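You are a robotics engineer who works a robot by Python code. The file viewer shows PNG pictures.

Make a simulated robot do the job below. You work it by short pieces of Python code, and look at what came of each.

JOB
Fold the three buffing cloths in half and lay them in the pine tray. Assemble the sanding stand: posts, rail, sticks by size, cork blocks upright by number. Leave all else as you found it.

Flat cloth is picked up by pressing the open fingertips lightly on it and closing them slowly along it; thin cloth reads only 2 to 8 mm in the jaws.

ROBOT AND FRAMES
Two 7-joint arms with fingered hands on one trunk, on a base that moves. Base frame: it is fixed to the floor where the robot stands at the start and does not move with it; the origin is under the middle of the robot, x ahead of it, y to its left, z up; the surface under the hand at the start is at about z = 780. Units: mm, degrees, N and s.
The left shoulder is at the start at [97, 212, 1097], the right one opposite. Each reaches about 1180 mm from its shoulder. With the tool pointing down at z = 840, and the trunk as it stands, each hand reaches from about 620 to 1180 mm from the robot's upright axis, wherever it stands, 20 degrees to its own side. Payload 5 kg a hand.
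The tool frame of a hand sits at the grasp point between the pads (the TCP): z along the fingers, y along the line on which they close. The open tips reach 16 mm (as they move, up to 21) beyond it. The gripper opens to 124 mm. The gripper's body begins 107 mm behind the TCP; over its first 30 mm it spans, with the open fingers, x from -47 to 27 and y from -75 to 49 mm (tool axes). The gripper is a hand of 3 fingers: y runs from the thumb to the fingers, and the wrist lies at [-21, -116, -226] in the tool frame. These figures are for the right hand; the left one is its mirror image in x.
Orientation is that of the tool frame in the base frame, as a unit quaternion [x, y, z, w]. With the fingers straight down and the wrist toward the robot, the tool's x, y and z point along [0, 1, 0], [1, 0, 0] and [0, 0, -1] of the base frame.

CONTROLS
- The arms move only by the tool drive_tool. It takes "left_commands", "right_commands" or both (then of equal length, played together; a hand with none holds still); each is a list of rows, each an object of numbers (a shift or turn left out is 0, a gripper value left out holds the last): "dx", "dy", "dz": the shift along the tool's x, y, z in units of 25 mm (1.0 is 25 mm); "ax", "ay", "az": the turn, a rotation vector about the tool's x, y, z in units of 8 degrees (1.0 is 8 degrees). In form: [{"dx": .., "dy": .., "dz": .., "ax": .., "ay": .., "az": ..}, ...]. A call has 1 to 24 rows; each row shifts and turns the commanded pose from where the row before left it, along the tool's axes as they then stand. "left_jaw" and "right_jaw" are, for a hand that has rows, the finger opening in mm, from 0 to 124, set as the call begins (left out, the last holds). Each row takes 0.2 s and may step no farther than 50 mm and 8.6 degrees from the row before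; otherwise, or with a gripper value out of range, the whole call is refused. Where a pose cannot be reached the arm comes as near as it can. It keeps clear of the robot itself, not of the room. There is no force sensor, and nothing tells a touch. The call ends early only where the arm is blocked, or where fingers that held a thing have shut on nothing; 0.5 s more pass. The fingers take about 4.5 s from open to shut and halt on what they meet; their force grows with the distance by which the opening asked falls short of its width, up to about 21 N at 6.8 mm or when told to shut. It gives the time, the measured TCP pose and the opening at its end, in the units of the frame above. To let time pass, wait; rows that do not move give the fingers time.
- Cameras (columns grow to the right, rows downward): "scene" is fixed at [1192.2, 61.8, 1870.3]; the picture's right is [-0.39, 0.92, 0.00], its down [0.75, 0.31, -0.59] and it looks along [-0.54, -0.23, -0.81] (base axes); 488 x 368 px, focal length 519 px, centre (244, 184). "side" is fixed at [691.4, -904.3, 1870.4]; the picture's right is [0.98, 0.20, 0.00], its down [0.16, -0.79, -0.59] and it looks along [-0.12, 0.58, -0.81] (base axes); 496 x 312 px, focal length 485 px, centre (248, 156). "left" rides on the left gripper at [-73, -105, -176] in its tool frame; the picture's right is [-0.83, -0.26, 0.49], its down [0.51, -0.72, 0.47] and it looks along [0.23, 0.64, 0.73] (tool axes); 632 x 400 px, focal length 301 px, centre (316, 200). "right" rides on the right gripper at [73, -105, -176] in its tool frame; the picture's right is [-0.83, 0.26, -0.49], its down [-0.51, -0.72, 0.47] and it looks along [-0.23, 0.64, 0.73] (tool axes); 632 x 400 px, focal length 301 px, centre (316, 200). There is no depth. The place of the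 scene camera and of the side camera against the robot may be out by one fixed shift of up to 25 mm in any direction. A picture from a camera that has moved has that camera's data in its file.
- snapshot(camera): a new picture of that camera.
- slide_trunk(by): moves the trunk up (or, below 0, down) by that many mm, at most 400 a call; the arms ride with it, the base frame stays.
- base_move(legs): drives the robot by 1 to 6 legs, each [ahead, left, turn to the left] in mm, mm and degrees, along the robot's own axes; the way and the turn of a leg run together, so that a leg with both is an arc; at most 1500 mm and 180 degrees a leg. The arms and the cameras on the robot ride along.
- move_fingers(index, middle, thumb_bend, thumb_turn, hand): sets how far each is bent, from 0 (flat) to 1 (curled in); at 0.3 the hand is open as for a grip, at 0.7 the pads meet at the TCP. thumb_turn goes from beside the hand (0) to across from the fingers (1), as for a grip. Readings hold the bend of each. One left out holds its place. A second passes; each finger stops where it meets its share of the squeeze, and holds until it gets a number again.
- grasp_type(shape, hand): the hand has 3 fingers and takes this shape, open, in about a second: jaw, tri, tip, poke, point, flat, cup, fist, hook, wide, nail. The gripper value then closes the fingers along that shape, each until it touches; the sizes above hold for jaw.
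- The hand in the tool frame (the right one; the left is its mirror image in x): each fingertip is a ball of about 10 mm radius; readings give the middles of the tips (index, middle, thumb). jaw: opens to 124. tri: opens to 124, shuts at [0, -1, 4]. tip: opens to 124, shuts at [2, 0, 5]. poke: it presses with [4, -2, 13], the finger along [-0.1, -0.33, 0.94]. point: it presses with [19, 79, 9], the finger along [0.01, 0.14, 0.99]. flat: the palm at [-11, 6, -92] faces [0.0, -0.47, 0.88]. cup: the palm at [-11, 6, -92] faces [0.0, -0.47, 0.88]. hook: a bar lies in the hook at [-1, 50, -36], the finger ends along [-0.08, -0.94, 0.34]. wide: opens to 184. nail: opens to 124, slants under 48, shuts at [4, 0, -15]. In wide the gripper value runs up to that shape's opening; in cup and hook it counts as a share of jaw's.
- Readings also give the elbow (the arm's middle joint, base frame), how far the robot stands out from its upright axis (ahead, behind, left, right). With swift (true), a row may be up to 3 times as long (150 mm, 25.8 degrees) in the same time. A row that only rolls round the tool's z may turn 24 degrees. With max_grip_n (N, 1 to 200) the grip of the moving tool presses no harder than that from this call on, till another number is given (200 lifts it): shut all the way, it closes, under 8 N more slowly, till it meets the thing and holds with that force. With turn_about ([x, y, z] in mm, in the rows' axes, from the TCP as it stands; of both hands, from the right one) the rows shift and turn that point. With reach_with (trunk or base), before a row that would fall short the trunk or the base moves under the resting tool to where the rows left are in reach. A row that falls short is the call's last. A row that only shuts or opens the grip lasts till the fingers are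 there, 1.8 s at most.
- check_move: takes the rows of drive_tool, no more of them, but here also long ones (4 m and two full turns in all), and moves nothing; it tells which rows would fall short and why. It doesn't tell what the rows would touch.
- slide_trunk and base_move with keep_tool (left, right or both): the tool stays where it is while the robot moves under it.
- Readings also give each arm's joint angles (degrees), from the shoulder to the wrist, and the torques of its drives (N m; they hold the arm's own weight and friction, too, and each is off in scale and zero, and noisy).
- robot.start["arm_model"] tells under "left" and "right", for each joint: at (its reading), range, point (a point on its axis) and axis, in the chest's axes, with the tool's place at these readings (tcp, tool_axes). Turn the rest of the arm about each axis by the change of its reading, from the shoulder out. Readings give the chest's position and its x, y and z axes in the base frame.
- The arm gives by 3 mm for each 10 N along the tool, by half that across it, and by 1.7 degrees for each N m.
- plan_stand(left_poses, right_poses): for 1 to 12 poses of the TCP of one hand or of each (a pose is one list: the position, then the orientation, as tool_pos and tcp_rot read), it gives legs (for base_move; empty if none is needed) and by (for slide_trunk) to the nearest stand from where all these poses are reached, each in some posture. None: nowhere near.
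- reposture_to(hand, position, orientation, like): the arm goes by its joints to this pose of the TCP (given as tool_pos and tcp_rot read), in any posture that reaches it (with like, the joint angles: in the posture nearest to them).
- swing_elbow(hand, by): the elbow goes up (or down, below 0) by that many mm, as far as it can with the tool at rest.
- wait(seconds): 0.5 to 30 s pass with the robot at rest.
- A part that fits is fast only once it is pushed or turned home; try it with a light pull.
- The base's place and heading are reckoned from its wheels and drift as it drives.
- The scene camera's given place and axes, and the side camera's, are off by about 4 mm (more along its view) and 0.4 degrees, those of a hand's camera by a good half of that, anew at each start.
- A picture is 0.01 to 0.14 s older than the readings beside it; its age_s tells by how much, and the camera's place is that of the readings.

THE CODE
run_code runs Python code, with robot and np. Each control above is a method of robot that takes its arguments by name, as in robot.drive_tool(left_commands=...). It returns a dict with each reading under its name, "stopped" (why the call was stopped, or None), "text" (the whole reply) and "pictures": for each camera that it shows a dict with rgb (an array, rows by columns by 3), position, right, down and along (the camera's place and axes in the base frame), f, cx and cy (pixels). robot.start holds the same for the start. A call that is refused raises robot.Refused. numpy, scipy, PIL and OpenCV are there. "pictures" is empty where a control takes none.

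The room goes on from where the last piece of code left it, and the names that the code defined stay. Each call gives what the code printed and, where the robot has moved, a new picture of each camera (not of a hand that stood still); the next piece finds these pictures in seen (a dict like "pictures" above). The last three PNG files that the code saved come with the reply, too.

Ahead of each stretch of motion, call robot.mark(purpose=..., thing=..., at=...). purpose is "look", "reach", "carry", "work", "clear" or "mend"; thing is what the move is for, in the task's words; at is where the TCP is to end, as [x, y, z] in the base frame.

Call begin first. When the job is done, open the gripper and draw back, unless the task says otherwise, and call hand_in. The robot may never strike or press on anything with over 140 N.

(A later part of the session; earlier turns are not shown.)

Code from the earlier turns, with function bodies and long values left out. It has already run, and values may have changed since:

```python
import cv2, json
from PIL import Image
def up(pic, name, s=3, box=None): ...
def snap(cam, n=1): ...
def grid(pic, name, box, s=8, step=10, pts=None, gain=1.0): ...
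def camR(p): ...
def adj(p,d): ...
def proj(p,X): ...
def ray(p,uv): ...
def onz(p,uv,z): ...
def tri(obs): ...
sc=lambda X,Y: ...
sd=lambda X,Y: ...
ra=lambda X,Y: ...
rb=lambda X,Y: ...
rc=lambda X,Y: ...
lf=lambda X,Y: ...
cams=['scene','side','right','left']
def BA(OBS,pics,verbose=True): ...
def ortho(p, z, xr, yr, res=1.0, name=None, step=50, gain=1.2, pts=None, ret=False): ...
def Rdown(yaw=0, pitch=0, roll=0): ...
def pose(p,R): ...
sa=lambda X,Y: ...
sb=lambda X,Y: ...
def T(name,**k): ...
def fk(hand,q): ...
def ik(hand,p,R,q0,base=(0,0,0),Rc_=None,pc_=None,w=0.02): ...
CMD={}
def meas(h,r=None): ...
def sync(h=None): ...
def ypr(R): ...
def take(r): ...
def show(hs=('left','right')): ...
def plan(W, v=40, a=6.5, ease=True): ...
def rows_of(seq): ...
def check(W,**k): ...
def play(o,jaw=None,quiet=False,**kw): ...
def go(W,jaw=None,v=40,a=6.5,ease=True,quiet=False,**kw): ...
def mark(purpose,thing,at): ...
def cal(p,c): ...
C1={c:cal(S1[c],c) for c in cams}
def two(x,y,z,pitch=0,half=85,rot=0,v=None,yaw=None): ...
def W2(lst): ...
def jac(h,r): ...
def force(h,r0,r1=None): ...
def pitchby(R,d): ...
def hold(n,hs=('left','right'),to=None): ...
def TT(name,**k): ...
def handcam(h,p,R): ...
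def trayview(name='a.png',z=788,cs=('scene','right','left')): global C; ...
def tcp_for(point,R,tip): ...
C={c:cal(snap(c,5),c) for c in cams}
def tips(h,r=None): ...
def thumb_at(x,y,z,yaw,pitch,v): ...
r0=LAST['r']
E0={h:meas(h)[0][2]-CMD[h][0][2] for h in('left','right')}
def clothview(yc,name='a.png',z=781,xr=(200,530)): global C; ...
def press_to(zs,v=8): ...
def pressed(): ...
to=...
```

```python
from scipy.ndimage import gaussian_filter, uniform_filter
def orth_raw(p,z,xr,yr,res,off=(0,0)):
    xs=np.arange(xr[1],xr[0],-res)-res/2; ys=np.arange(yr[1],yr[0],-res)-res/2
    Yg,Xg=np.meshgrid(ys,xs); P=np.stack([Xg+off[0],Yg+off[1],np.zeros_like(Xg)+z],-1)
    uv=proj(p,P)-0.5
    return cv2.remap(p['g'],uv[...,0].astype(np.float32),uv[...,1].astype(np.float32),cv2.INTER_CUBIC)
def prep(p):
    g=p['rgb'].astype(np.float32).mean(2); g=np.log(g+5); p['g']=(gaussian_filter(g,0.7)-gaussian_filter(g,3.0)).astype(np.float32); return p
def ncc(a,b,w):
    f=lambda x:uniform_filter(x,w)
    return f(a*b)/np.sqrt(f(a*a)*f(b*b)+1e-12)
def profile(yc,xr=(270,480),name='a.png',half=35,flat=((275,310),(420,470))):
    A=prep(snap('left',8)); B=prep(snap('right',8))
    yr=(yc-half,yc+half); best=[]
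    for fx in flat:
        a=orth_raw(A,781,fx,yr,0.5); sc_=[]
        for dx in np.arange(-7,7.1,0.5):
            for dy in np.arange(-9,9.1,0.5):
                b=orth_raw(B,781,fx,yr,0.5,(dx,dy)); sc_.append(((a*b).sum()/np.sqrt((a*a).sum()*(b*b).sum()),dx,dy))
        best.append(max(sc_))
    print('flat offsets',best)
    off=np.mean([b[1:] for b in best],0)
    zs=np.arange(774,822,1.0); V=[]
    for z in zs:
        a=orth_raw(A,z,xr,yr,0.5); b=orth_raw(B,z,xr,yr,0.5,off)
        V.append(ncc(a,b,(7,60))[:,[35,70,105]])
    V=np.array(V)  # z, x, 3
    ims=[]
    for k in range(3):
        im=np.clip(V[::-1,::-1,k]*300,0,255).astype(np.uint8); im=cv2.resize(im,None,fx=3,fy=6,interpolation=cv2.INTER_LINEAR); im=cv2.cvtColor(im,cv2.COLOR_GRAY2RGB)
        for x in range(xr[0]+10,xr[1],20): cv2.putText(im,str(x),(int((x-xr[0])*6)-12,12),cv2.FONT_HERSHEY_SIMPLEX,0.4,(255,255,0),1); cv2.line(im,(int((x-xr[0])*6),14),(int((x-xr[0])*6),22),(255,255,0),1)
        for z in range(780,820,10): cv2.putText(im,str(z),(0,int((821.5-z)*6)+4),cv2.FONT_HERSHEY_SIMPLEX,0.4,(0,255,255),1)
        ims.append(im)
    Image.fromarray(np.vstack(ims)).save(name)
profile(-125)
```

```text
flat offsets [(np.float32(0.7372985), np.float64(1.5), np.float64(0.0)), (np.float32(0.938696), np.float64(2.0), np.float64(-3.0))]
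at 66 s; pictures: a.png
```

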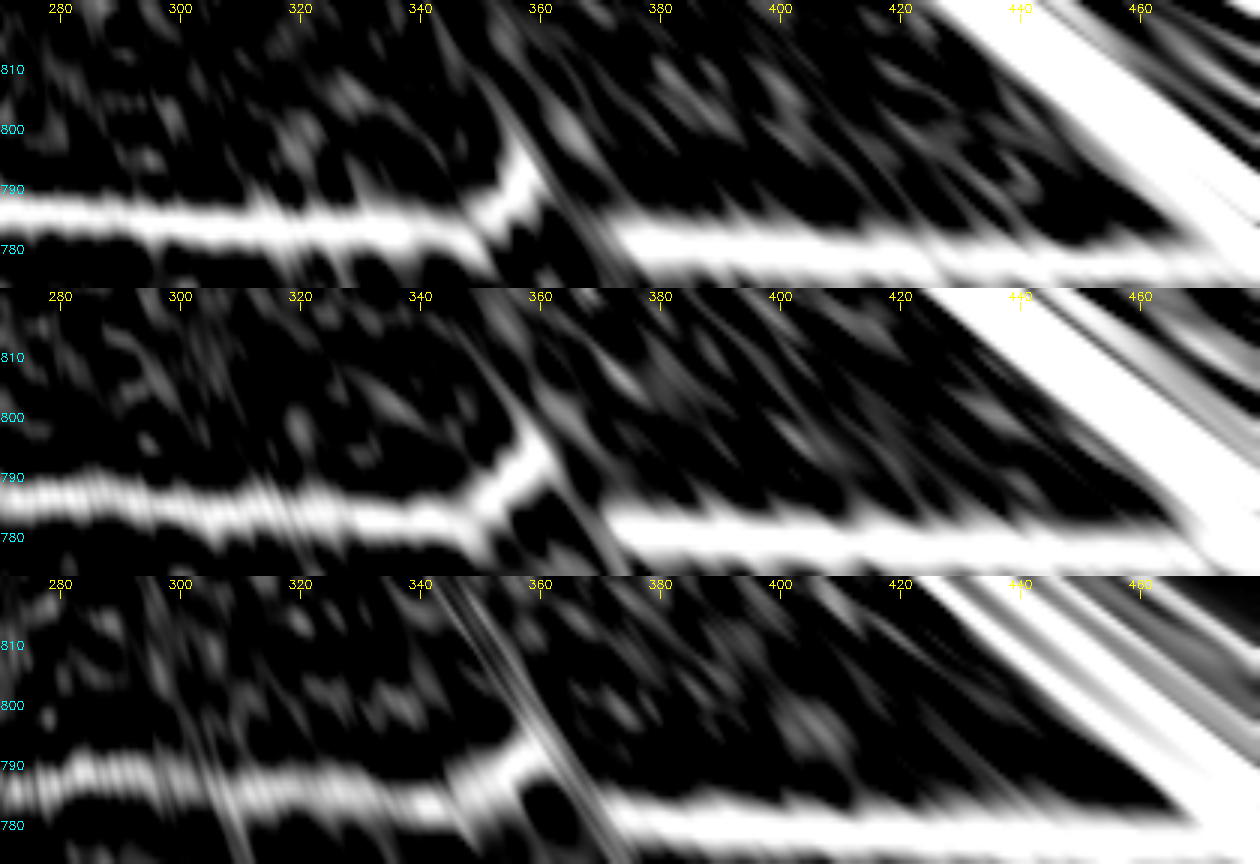

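```python
import matplotlib; matplotlib.use('Agg'); import matplotlib.pyplot as plt
def edge_x(p,z,xr,yr,res=0.25,chan=None):
    q=dict(p); q['g']=(p['rgb'].astype(np.float32).mean(2) if chan is None else chan(p['rgb'].astype(np.float32))).astype(np.float32)
    a=orth_raw(q,z,xr,yr,res); g=np.abs(np.gradient(gaussian_filter(a,(2,2)),axis=0))
    i=g.argmax(0); xs=[]
    for j,k in enumerate(i):
        lo,hi=max(0,k-8),min(len(g),k+9); w=g[lo:hi,j]**2; xs.append(xr[1]-((np.arange(lo,hi)*w).sum()/w.sum()+0.5)*res)
    return yr[1]-(np.arange(len(i))+0.5)*res,np.array(xs)
A=snap('left',8);B=snap('right',8)
fig,ax=plt.subplots(4,1,figsize=(13,11))
for p,k in((A,'l'),(B,'r')):
    y,x=edge_x(p,781,(465,492),(-180,-70)); ax[0].plot(y,x); ax[1].plot(y,np.gradient(gaussian_filter(x,6),y))
for xr in ((475,500),(222,250)):
    y,x=edge_x(C1['right'],781,xr,(-525,-290),chan=lambda a:a[...,2]-a[...,0]); ax[2].plot(y,x-x.mean()); ax[3].plot(y,np.gradient(gaussian_filter(x,10),y))
for a in ax:a.grid()
plt.tight_layout();plt.savefig('a.png',dpi=90);plt.close()
```

```text
Traceback (most recent call last):
  File "code39", line 2, in <module>
    import matplotlib; matplotlib.use('Agg'); import matplotlib.pyplot as plt
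    ^^^^^^^^^^^^^^^^^
ModuleNotFoundError: No module named 'matplotlib'
at 66 s; pictures: none, as the robot has not moved
```

```python
def edge_x(p,z,xr,yr,res=0.25,chan=None):
    q=dict(p); q['g']=(p['rgb'].astype(np.float32).mean(2) if chan is None else chan(p['rgb'].astype(np.float32))).astype(np.float32)
    a=orth_raw(q,z,xr,yr,res); g=np.abs(np.gradient(gaussian_filter(a,(2,2)),axis=0))
    i=g.argmax(0); xs=[]
    for j,k in enumerate(i):
        lo,hi=max(0,k-8),min(len(g),k+9); w=g[lo:hi,j]**2; xs.append(xr[1]-((np.arange(lo,hi)*w).sum()/w.sum()+0.5)*res)
    return yr[1]-(np.arange(len(i))+0.5)*res,np.array(xs)
def plot(curves,W=1200,H=260):
    im=np.full((H,W,3),255,np.uint8); X=np.concatenate([c[0] for c in curves]); Y=np.concatenate([c[1] for c in curves])
    x0,x1=X.min(),X.max(); y0,y1=np.percentile(Y,[1,99]); d=(y1-y0)*0.1; y0-=d;y1+=d
    for x in range(int(x0//10+1)*10,int(x1),10):
        u=int((x-x0)/(x1-x0)*W); cv2.line(im,(u,0),(u,H),(220,220,220),1); cv2.putText(im,str(x),(u-14,H-3),cv2.FONT_HERSHEY_SIMPLEX,0.35,(0,0,0),1)
    for (x,y),col in zip(curves,[(255,0,0),(0,0,255),(0,150,0)]):
        cv2.polylines(im,[np.c_[(x-x0)/(x1-x0)*W,(y1-y)/(y1-y0)*H].astype(np.int32)],False,col,1,cv2.LINE_AA)
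    cv2.putText(im,f'{y0:.2f}..{y1:.2f}',(3,12),cv2.FONT_HERSHEY_SIMPLEX,0.4,(0,0,0),1); return im
A=snap('left',8);B=snap('right',8)
c1=[edge_x(p,781,(462,495),(-180,-70)) for p in (A,B)]
c2=[edge_x(C1['right'],781,xr,(-525,-290),chan=lambda a:a[...,2]-a[...,0]) for xr in ((475,500),(222,250))]
Image.fromarray(np.vstack([plot(c1),plot([(y,np.gradient(gaussian_filter(x,6),y)) for y,x in c1]),plot([(y,x-x.mean()) for y,x in c2]),plot([(y,np.gradient(gaussian_filter(x,10),y)) for y,x in c2])])).save('a.png')
```

```text
at 66 s; pictures: a.png
```

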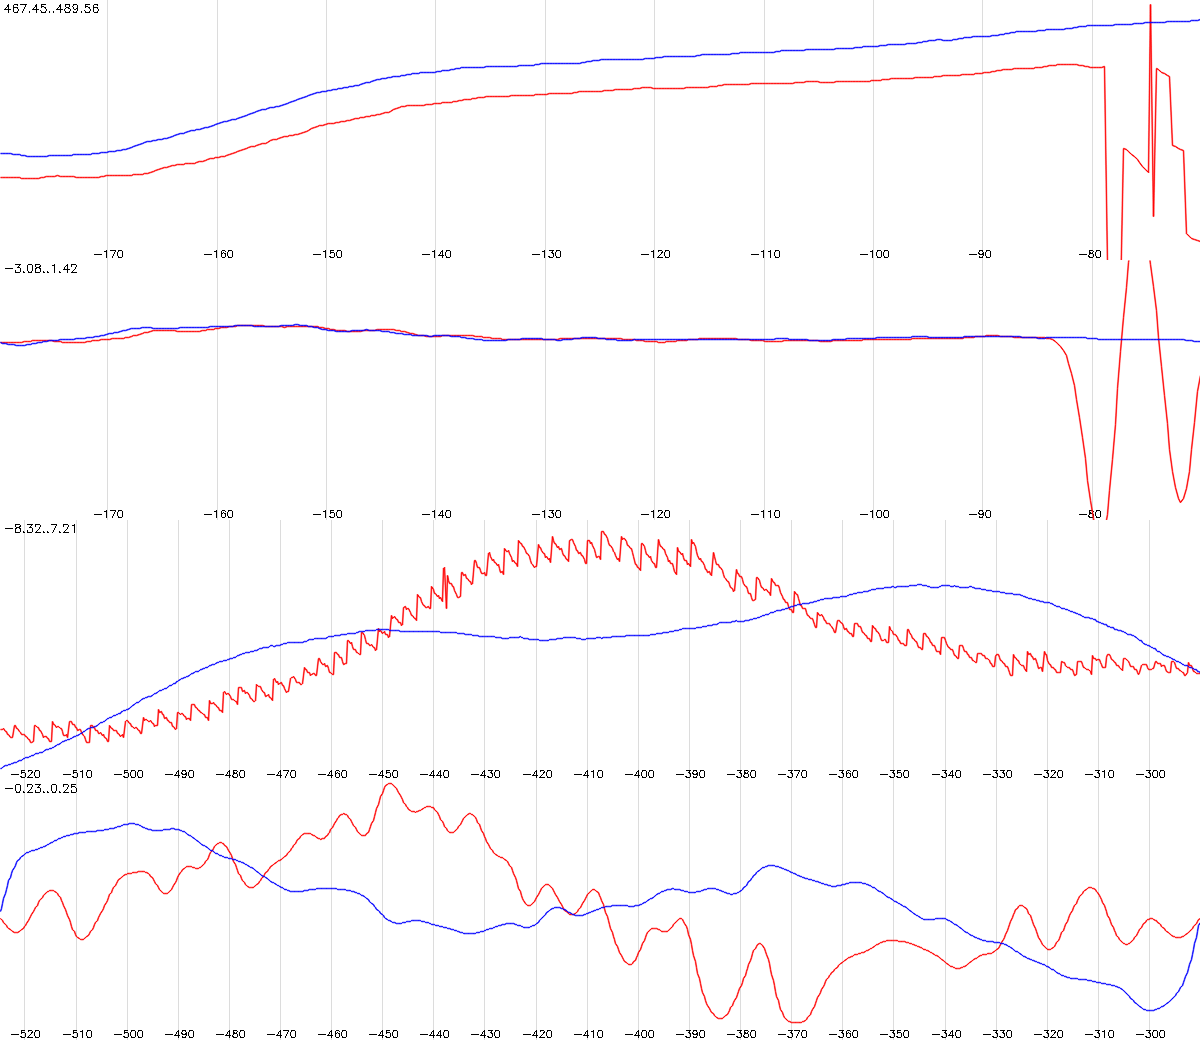

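```python
to={'left':(CMD['left'][0]+[0,0,-1.2],pitchby(CMD['left'][1],0.0)),'right':(CMD['right'][0]+[0,0,-0.8],pitchby(CMD['right'][1],0.3))}
r=play(hold(7,to=to),jaw=0)
if r['stopped']: sync()
A=snap('left',4);B=snap('right',4)
grid(B,'a.png',(0,30,340,330),s=4,step=20,gain=1.0)
grid(A,'b.png',(280,50,620,350),s=4,step=20,gain=1.2)
```

```text
t 67.9 stopped None base [-277.1, -39.9, 0.2] chest [-201.5, -39.2, 1108.2]
  left [368.4 -45.3 799.3] ypr [-15.6   0.2   0.1] err [-1.  -0.1  3.1] w 0.0 tips [[-11.0, 5.0, 5.4], [15.0, 5.6, 5.0], [1.3, -10.2, 4.2]] 
     q [103.2, 37.3, -75.6, 125.9, 41.3, -86.4, 67.0] tq [30.24, 2.57, 13.33, 2.37, -1.2, -0.17, -0.27] el [188.0, 437.0, 951.9] bend [0.7, 0.71, 0.7, 1.0]
  right [ 358.3 -214.5  796.4] ypr [ 8.6  0.1 -0.1] err [-0.8  0.2  1.8] w 6.1 tips [[9.6, 9.6, 3.8], [-16.4, 7.1, 3.2], [0.9, -9.4, 1.9]] 
     q [102.3, 61.5, -74.7, 132.5, 45.4, -75.9, 64.0] tq [24.69, 6.18, 19.44, 4.05, -1.04, 0.5, 0.01] el [60.1, -653.9, 1002.9] bend [0.71, 0.71, 0.68, 1.0]
at 68 s; pictures: scene, right, left, side, a.png, b.png
```

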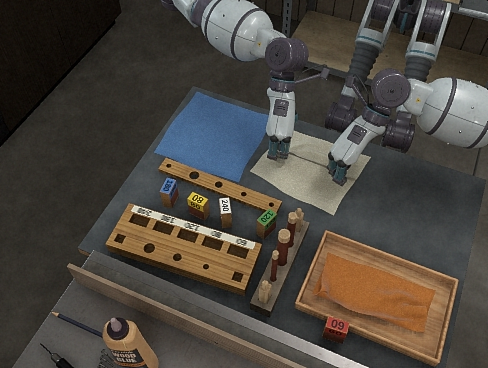

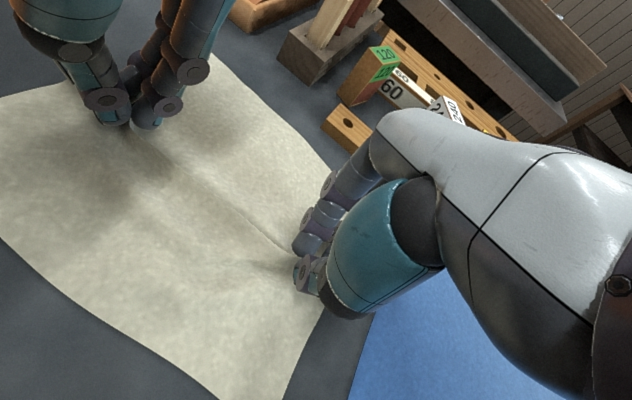

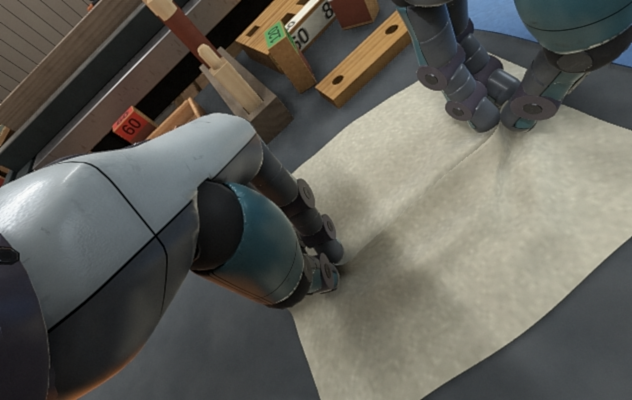

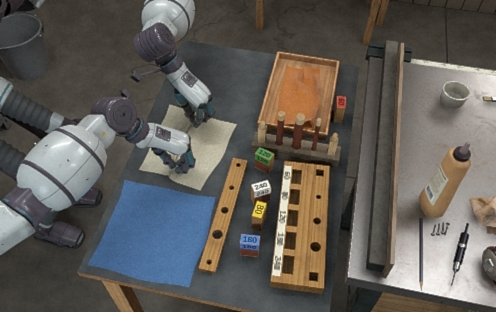

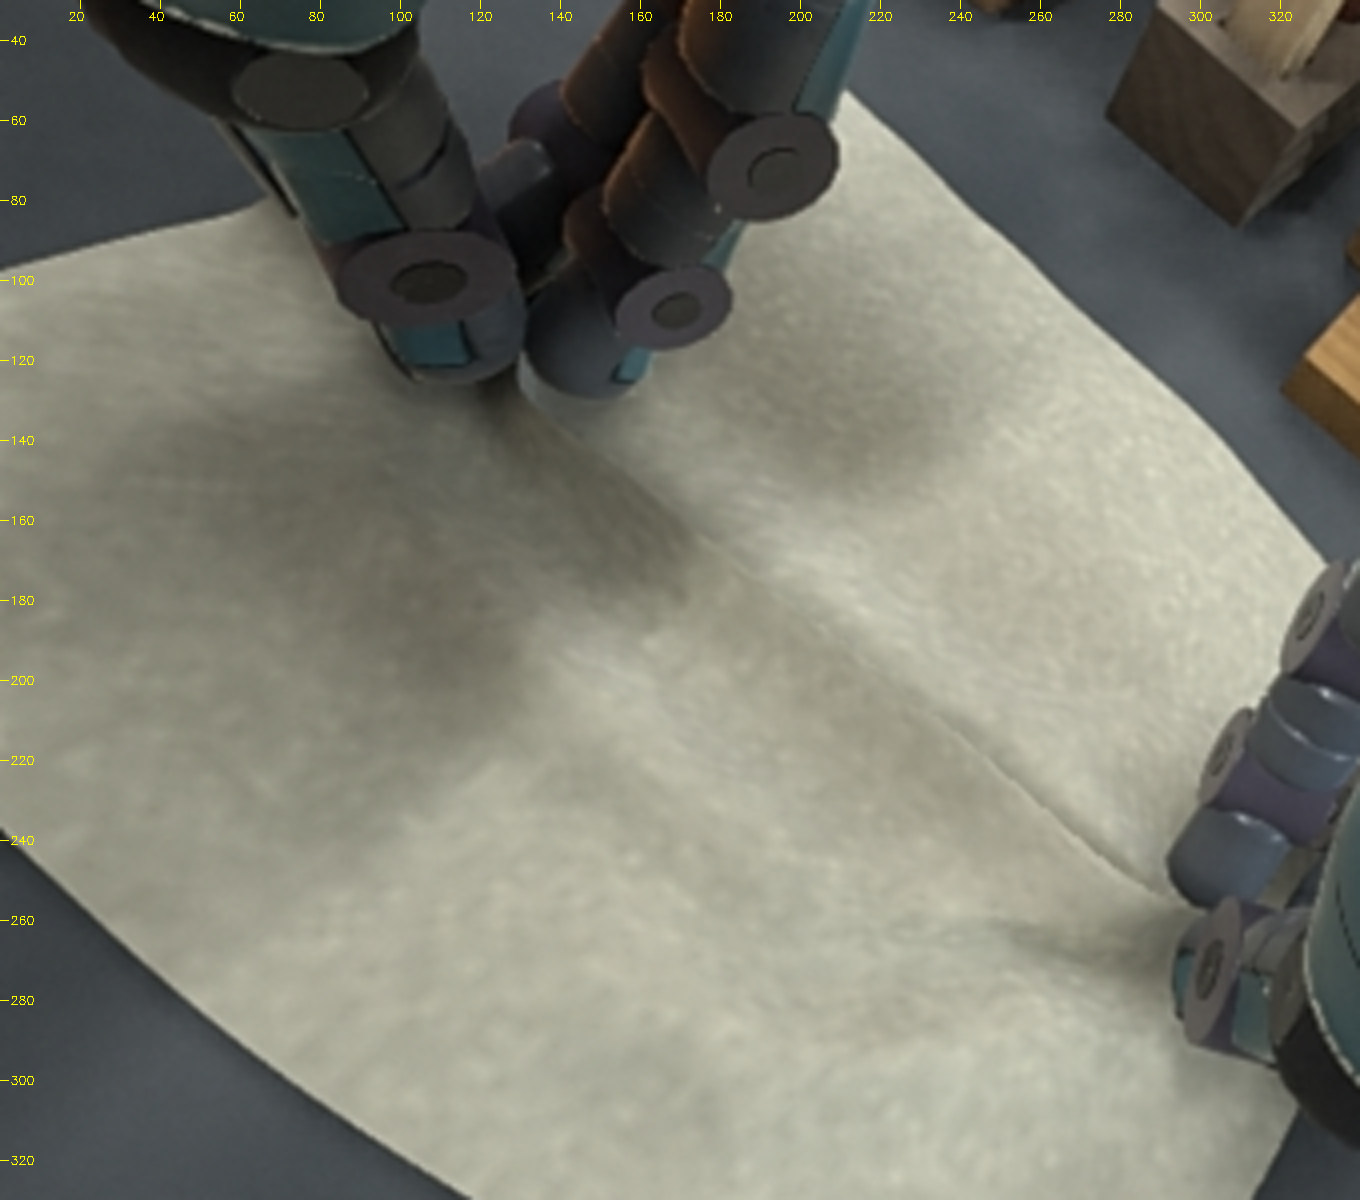

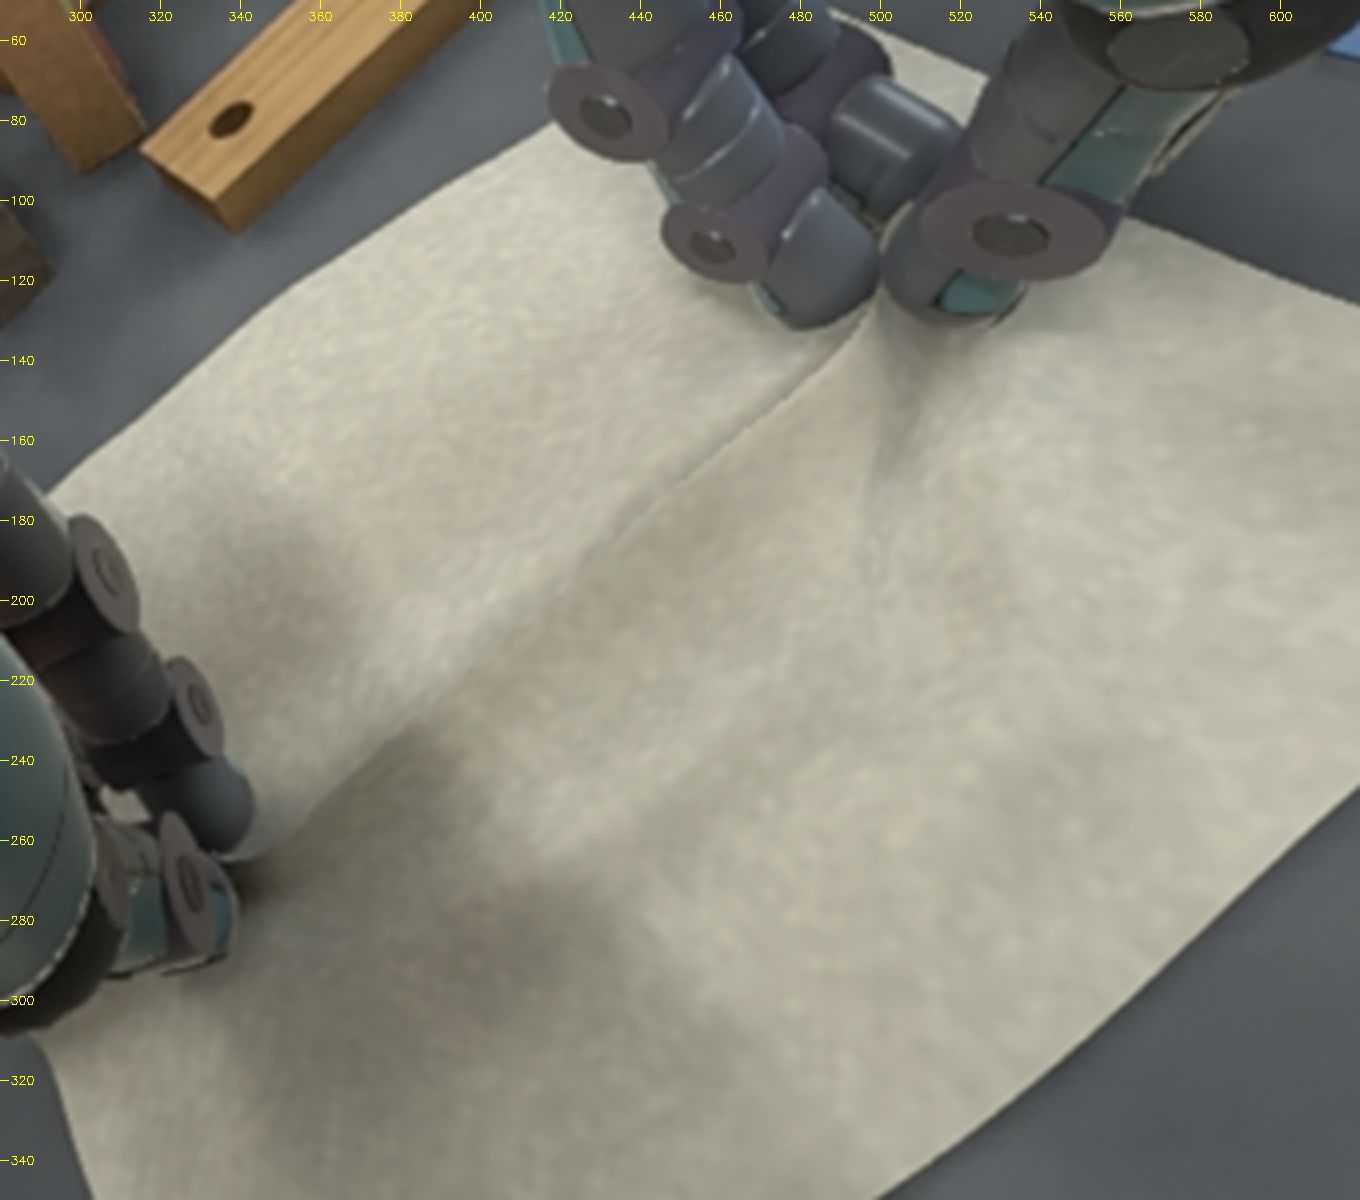

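```python
r=go(W2([two(364,-129,828,rot=-3.5,v=10)]))
if r['stopped']: sync()
```

```text
t 69.4 stopped None base [-277.1, -39.9, 0.2] chest [-200.2, -39.1, 1108.3]
  left [368.4 -44.3 828.3] ypr [-15.5   0.1   0.1] err [-0.8 -0.1  0.3] w 0.0 tips [[-10.8, 4.1, 5.0], [15.0, 5.6, 5.0], [2.3, -7.8, 3.8]] 
     q [105.0, 37.1, -73.4, 126.6, 44.2, -88.6, 66.6] tq [32.24, 2.74, 14.7, 2.82, -1.48, 0.08, -0.45] el [194.1, 435.0, 964.2] bend [0.71, 0.71, 0.7, 1.0]
  right [ 358.7 -213.3  828.2] ypr [ 8.6  0.1 -0.1] err [-0.1  0.5  0.2] w 3.2 tips [[9.4, 8.7, 3.9], [-15.7, 6.9, 3.3], [0.9, -9.4, 1.9]] 
     q [104.4, 61.3, -72.4, 133.2, 49.1, -78.4, 63.2] tq [26.85, 6.49, 21.47, 3.36, -1.36, 0.42, -0.04] el [65.0, -653.0, 1013.0] bend [0.7, 0.71, 0.68, 1.0]
at 69 s; pictures: scene, right, left, side
```

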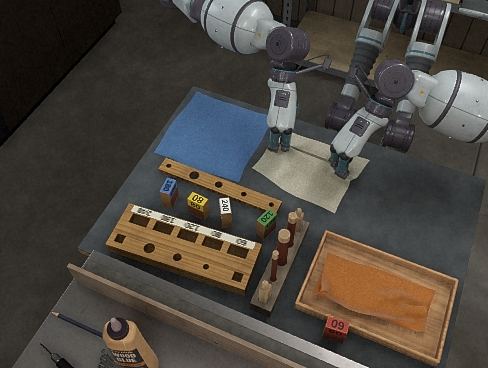

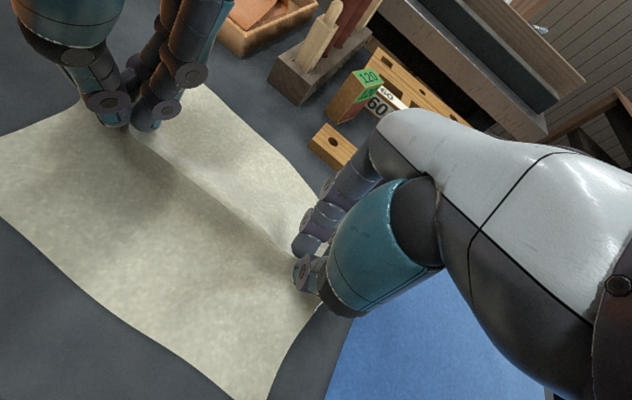

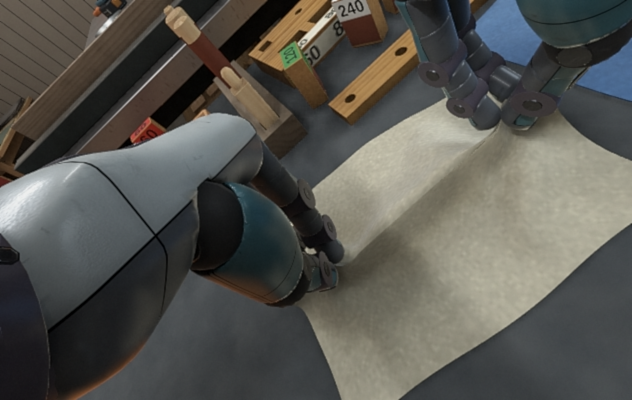

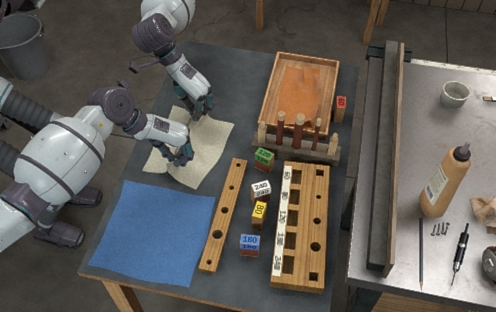

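```python
mark('carry','cream buffing cloth',[440,120,948])
r=go(W2([two(364,-122,915,rot=-3,v=22),two(375,-40,948,rot=-2,v=30),two(440,120,948,rot=-0.7,v=30)]))
if r['stopped']: sync()
C={c:cal(snap(c,3),c) for c in cams}
grid(C['scene'],'a.png',(320,120,488,290),s=6,step=20,gain=1.2)
grid(C['side'],'b.png',(150,10,300,140),s=7,step=20,gain=1.1)
```

```text
t 72.9 stopped None base [-277.1, -39.9, 0.2] chest [-200.1, -39.2, 1107.4]
  left [440.7 205.2 947.9] ypr [-12.9  -0.1   0.2] err [-0.3  0.2 -0.1] w 0.0 tips [[-10.8, 4.1, 5.0], [15.0, 5.6, 5.0], [2.3, -7.8, 3.8]] 
     q [109.4, 61.3, -60.0, 119.1, 66.1, -79.6, 41.1] tq [30.12, 5.51, 17.0, 0.14, -1.41, 0.5, -0.5] el [64.8, 577.8, 1041.0] bend [0.71, 0.71, 0.7, 1.0]
  right [438.2  36.8 948.8] ypr [11.6 -0.   0. ] err [-0.8  1.8  0.8] w 3.2 tips [[9.4, 8.7, 3.9], [-15.7, 6.9, 3.3], [0.7, -8.8, 2.6]] 
     q [119.5, 26.2, -73.0, 112.4, 54.7, -93.0, 68.3] tq [37.98, 1.66, 23.0, 2.7, -1.53, 0.44, 0.02] el [261.0, -429.2, 1058.1] bend [0.7, 0.71, 0.68, 1.0]
at 74 s; pictures: scene, right, left, side, a.png, b.png
```

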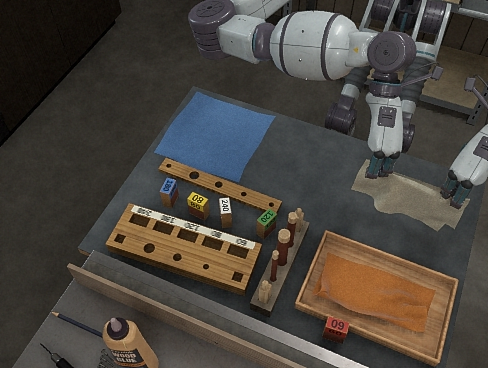

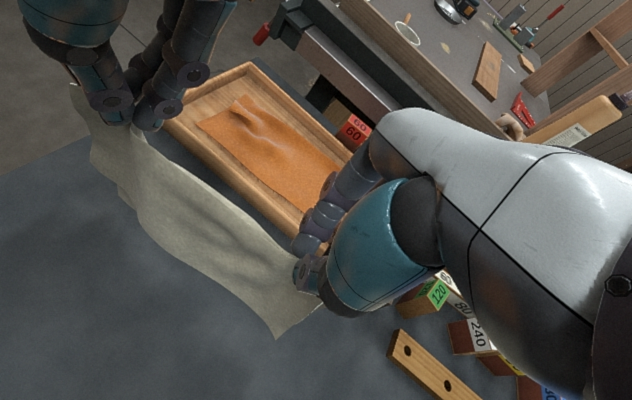

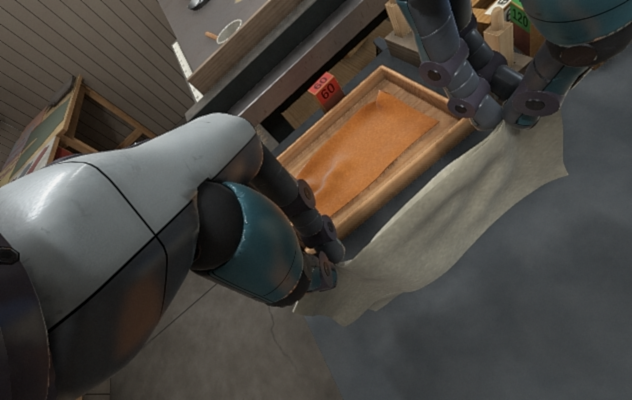

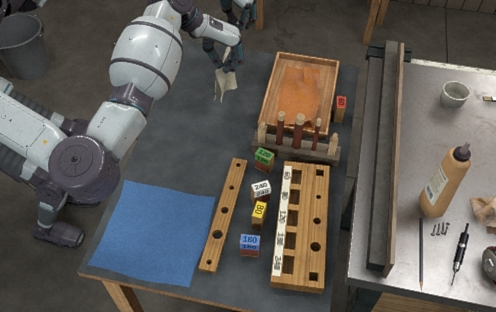

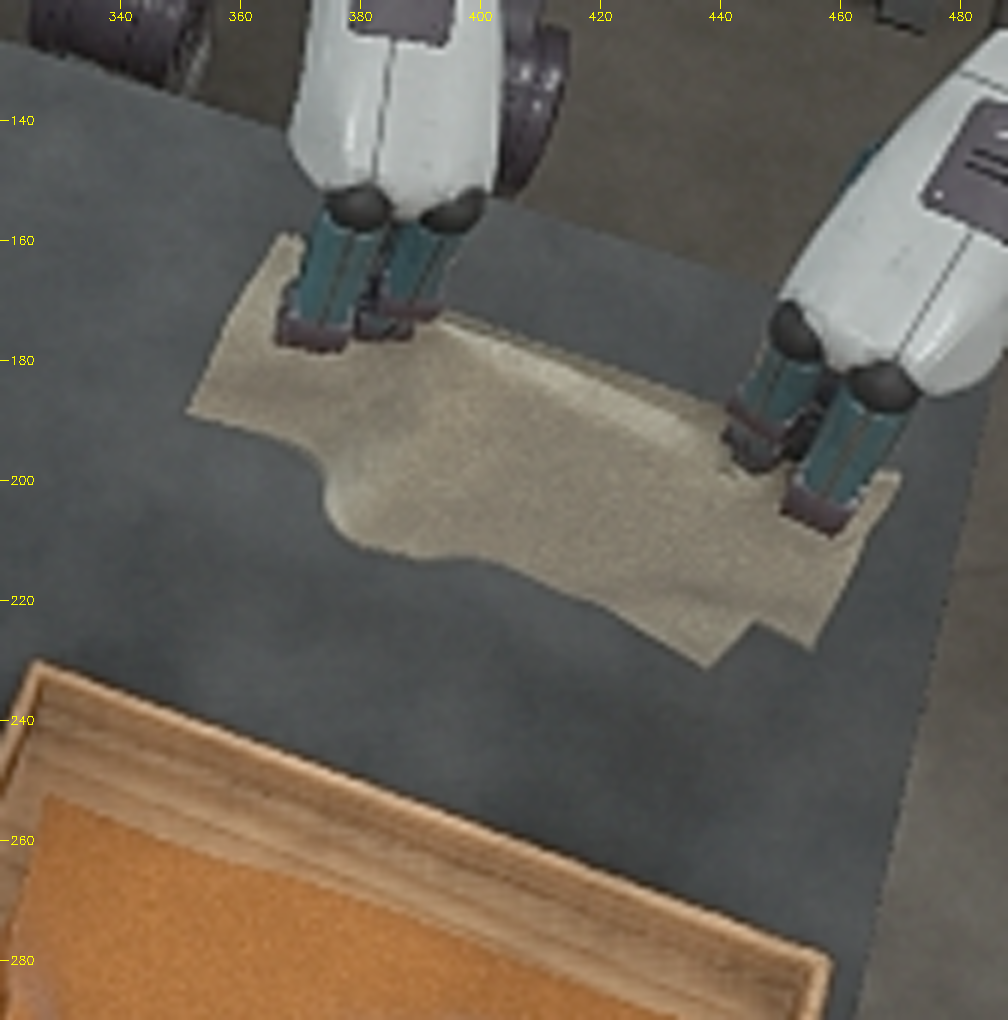

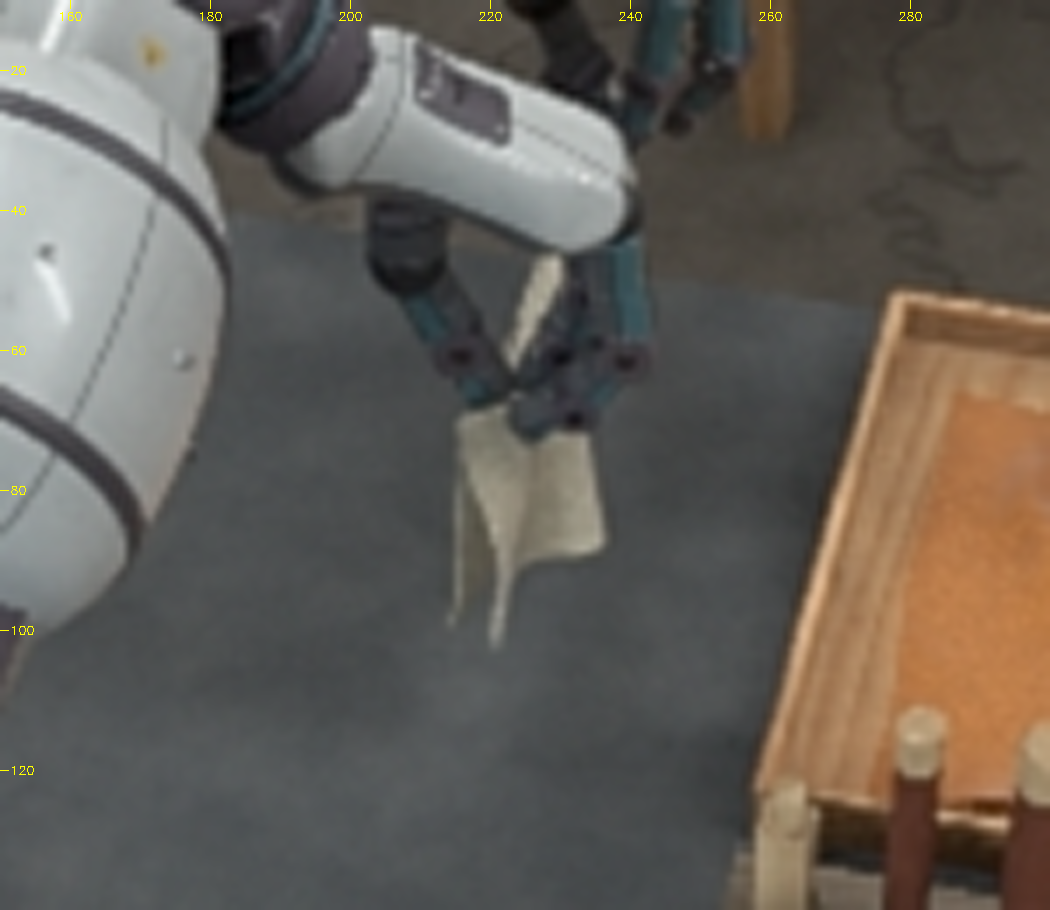

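```python
TT('near right',side=(214.5,99),right=(276,339),left=(568,176))
TT('far right',side=(221,102),scene=(351.3,188.5))
TT('near left',right=(91,162),left=(345,326),scene=(455,228))
TT('far left',right=(119,193),left=(376,310),scene=(438,231))
TT('fold left',right=(70,84),left=(294,312),scene=(469.5,199))
TT('fold right',side=(216,70),scene=(368,159))
grid(C['right'],'a.png',(40,50,340,350),s=4,step=20,gain=1.4)
grid(C['left'],'b.png',(280,80,600,350),s=4,step=20,gain=1.6)
```

```text
near right [415.3   5.  841.5] [-0.5  0.4 -1.3  1.1 -0.9 -1.4]
far right [438.1  -2.1 842.2] [ 0.1  0.1  0.1 -0.1]
near left [445.4 245.7 824.8] [-2.8  1.3 -1.7 -2.6 -3.1  0.6]
far left [448.  215.3 799.2] [-2.2  2.1 -2.6 -2.1 -2.6 -0.3]
fold left [435.1 243.3 930.2] [-2.4  1.9 -2.  -2.6 -2.3  0.8]
fold right [425.2  14.6 950.3] [-0. -0. -0.  0.]
at 74 s; pictures: a.png, b.png
```

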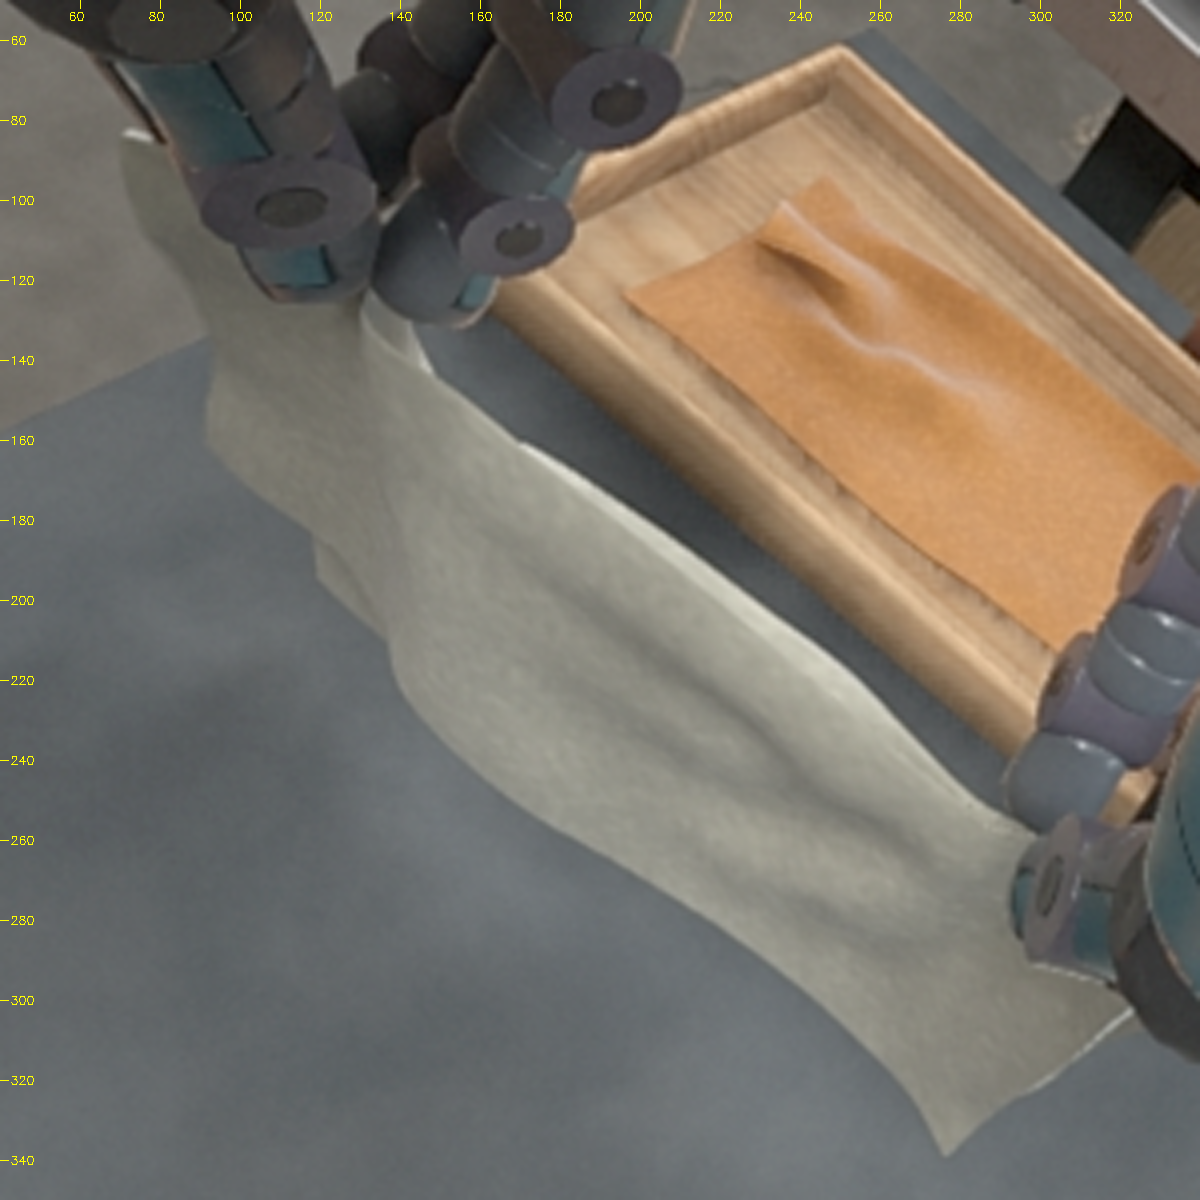

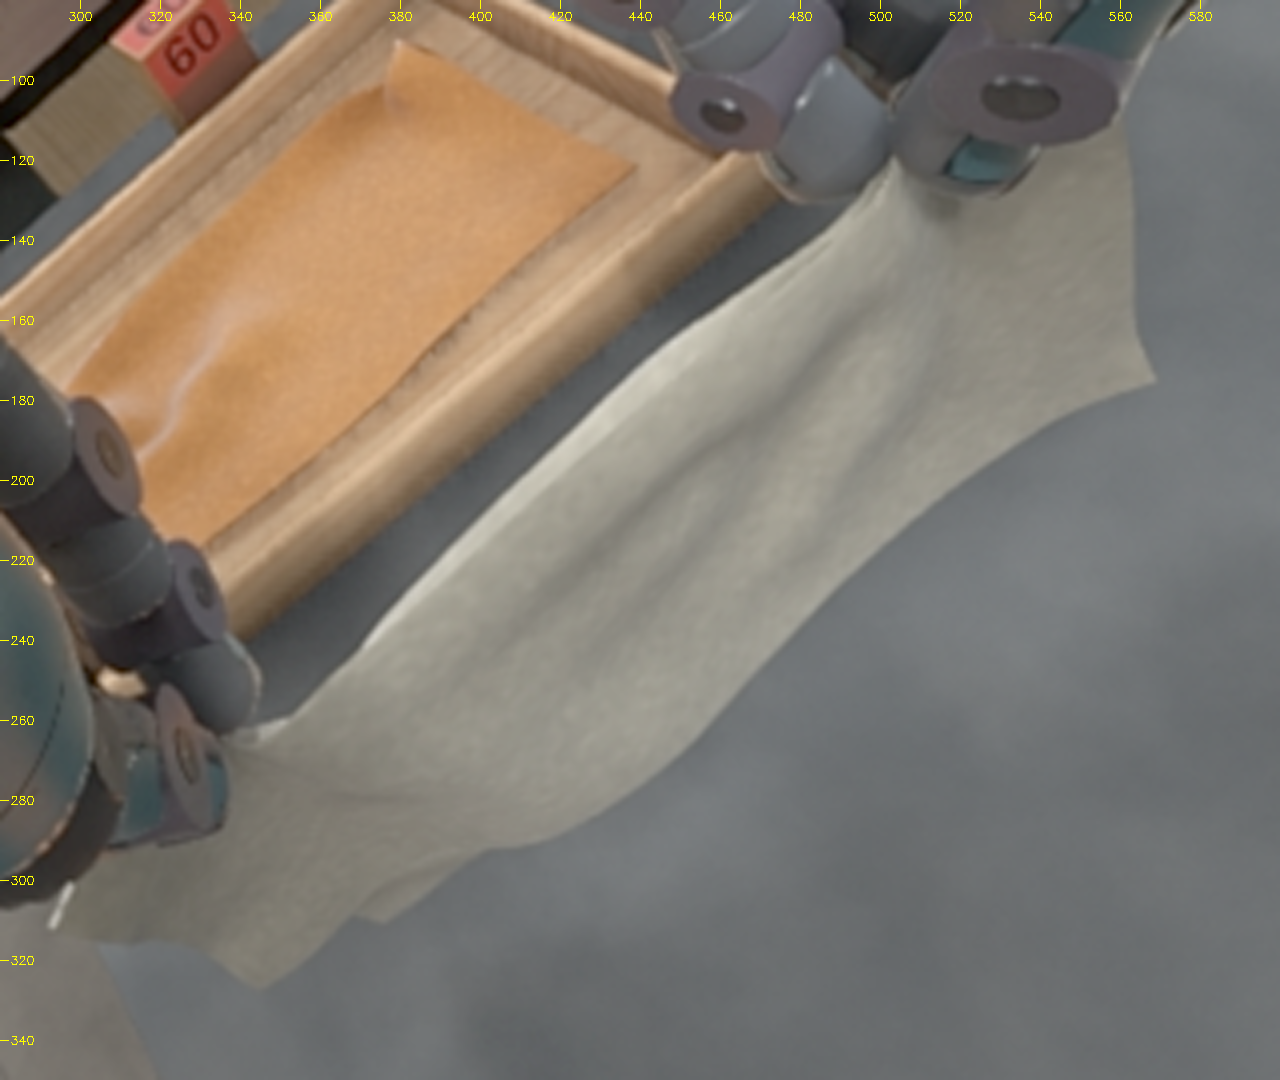

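```python
Wp=W2([two(500,124,915,v=22,rot=-0.7),two(590,124,888,v=20,rot=-0.7,pitch=3),two(662,124,848,v=18,rot=-0.7,pitch=7),two(705,124,822,v=14,rot=-0.7,pitch=10)])
c=check(Wp)
if 'every row is in reach' in c['text']:
    mark('carry','cream buffing cloth',[705,124,822])
    r=go(Wp)
    if r['stopped']: sync()
    trayview(cs=('scene','side','left','right'),z=792)
```

```text
18 rows: every row is in reach
left fingertips at the last pose, as now bent (base frame): [[709.0, 197.0, 818.0], [716.0, 222.0, 818.0], [699.0, 212.0, 816.0]]
right fingertips at the last pose, as now bent (base frame): [[711.0, 50.0, 820.0], [715.0, 25.0, 821.0], [696.0, 38.0, 819.0]]
t 77.9 stopped None base [-277.1, -39.9, 0.2] chest [-200.3, -39.2, 1107.6]
  left [705.6 209.  821.3] ypr [-12.6   9.9   0. ] err [-0.4  0.  -0.7] w 0.0 tips [[-10.9, 4.1, 5.2], [15.0, 5.6, 5.0], [2.3, -7.8, 3.8]] 
     q [104.2, 41.7, -63.6, 79.2, 54.4, -54.2, 24.2] tq [43.08, 6.81, 16.83, 4.05, -0.69, 1.04, -0.06] el [171.9, 469.0, 971.9] bend [0.71, 0.71, 0.7, 1.0]
  right [703.9  39.3 822.3] ypr [11.3  9.7  0.1] err [-0.1  0.3  0.3] w 3.2 tips [[9.4, 8.7, 3.9], [-15.7, 6.9, 3.3], [0.7, -8.8, 2.6]] 
     q [113.1, 16.7, -78.1, 73.0, 41.3, -61.4, 51.4] tq [46.82, 0.4, 22.7, 5.15, -1.2, 0.85, 0.05] el [276.0, -352.1, 1001.1] bend [0.7, 0.71, 0.68, 1.0]
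at 78 s; pictures: scene, right, left, side, a.png
```

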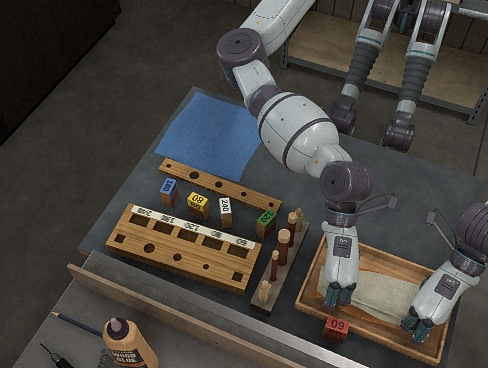

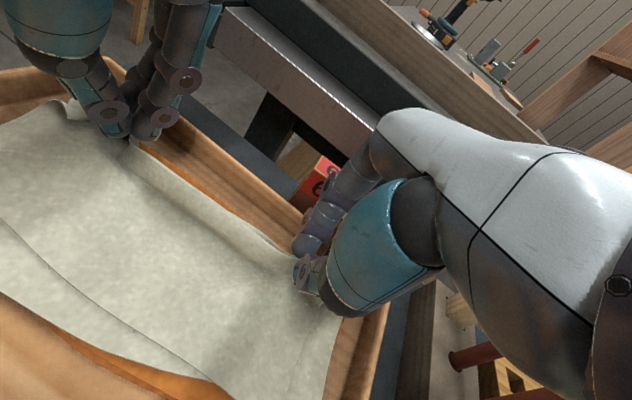

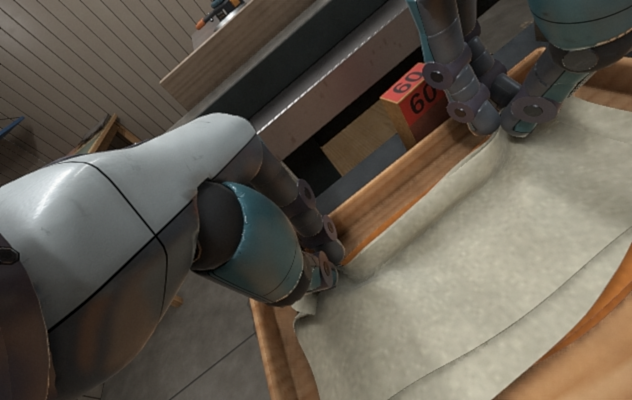

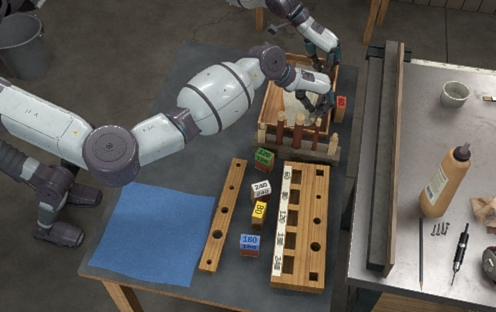

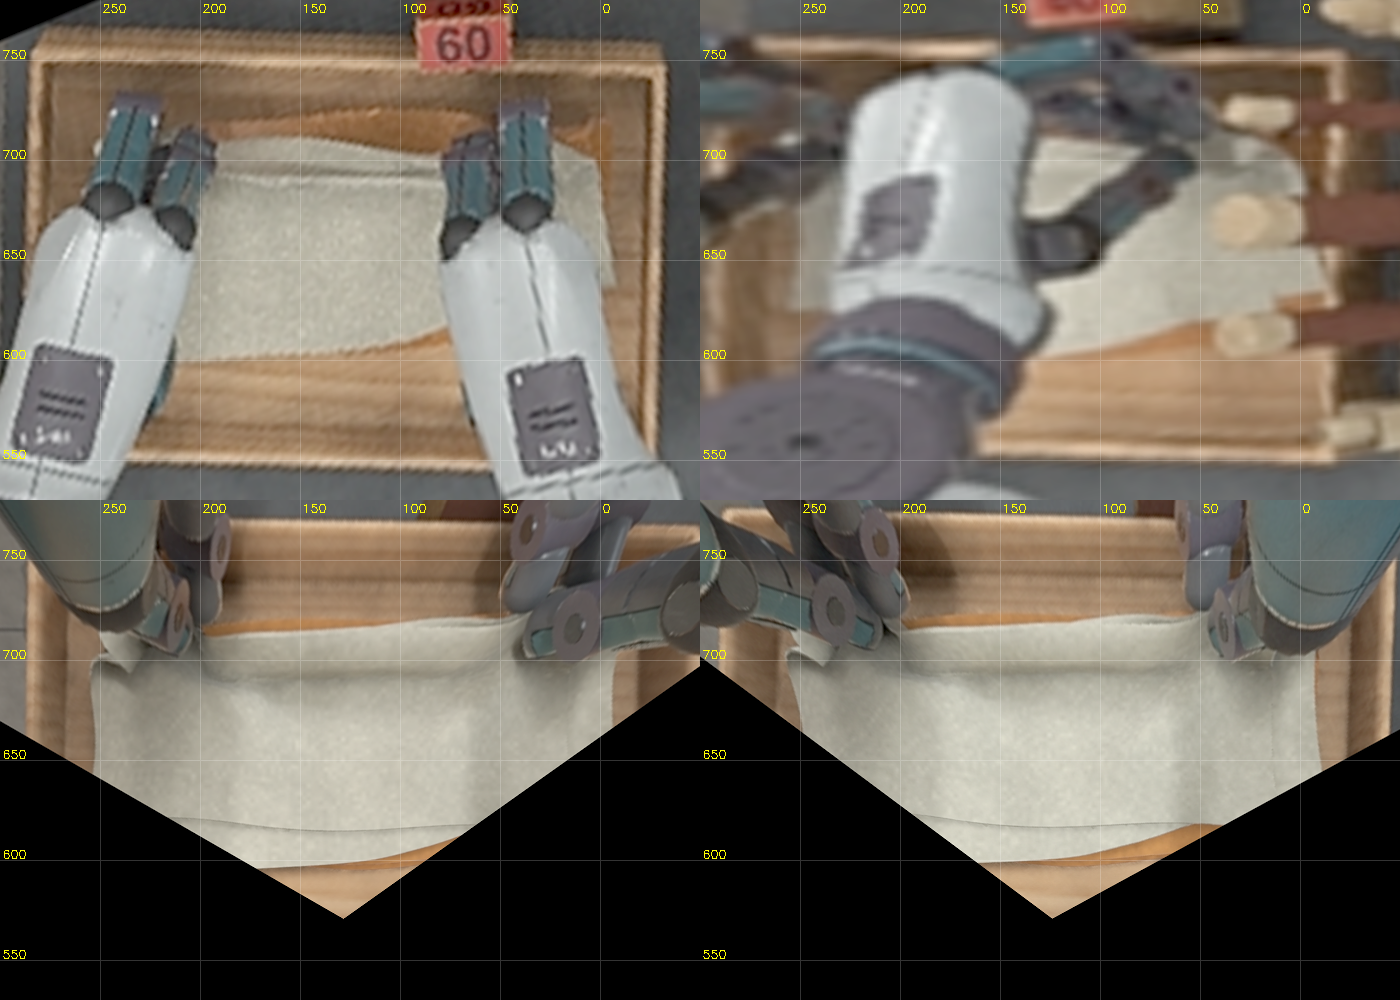

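```python
mark('clear','cream buffing cloth',[640,110,940])
o=plan(W2([two(705,124,862,v=16,rot=-0.7,pitch=9),two(640,110,945,v=35,rot=-0.7,pitch=4)]))
o={h:[s[0]]*2+s for h,s in o.items()}
r=play(o,jaw=26,quiet=True)
if r['stopped']: sync()
trayview(cs=('scene','side','left','right'),z=792)
Wp=W2([two(470,-10,975,rot=-1),two(370,-300,940,rot=-1.3),two(357,-411,850,rot=-1.3,v=30),two(357,-411,808,rot=-1.3,v=18)])
c=check(Wp)
```

```text
22 rows: every row is in reach
left fingertips at the last pose, as now bent (base frame): [[379.0, -339.0, 803.0], [384.0, -317.0, 803.0], [335.0, -321.0, 805.0]]
right fingertips at the last pose, as now bent (base frame): [[377.0, -484.0, 803.0], [381.0, -508.0, 803.0], [332.0, -501.0, 804.0]]
at 81 s; pictures: scene, right, left, side, a.png
```

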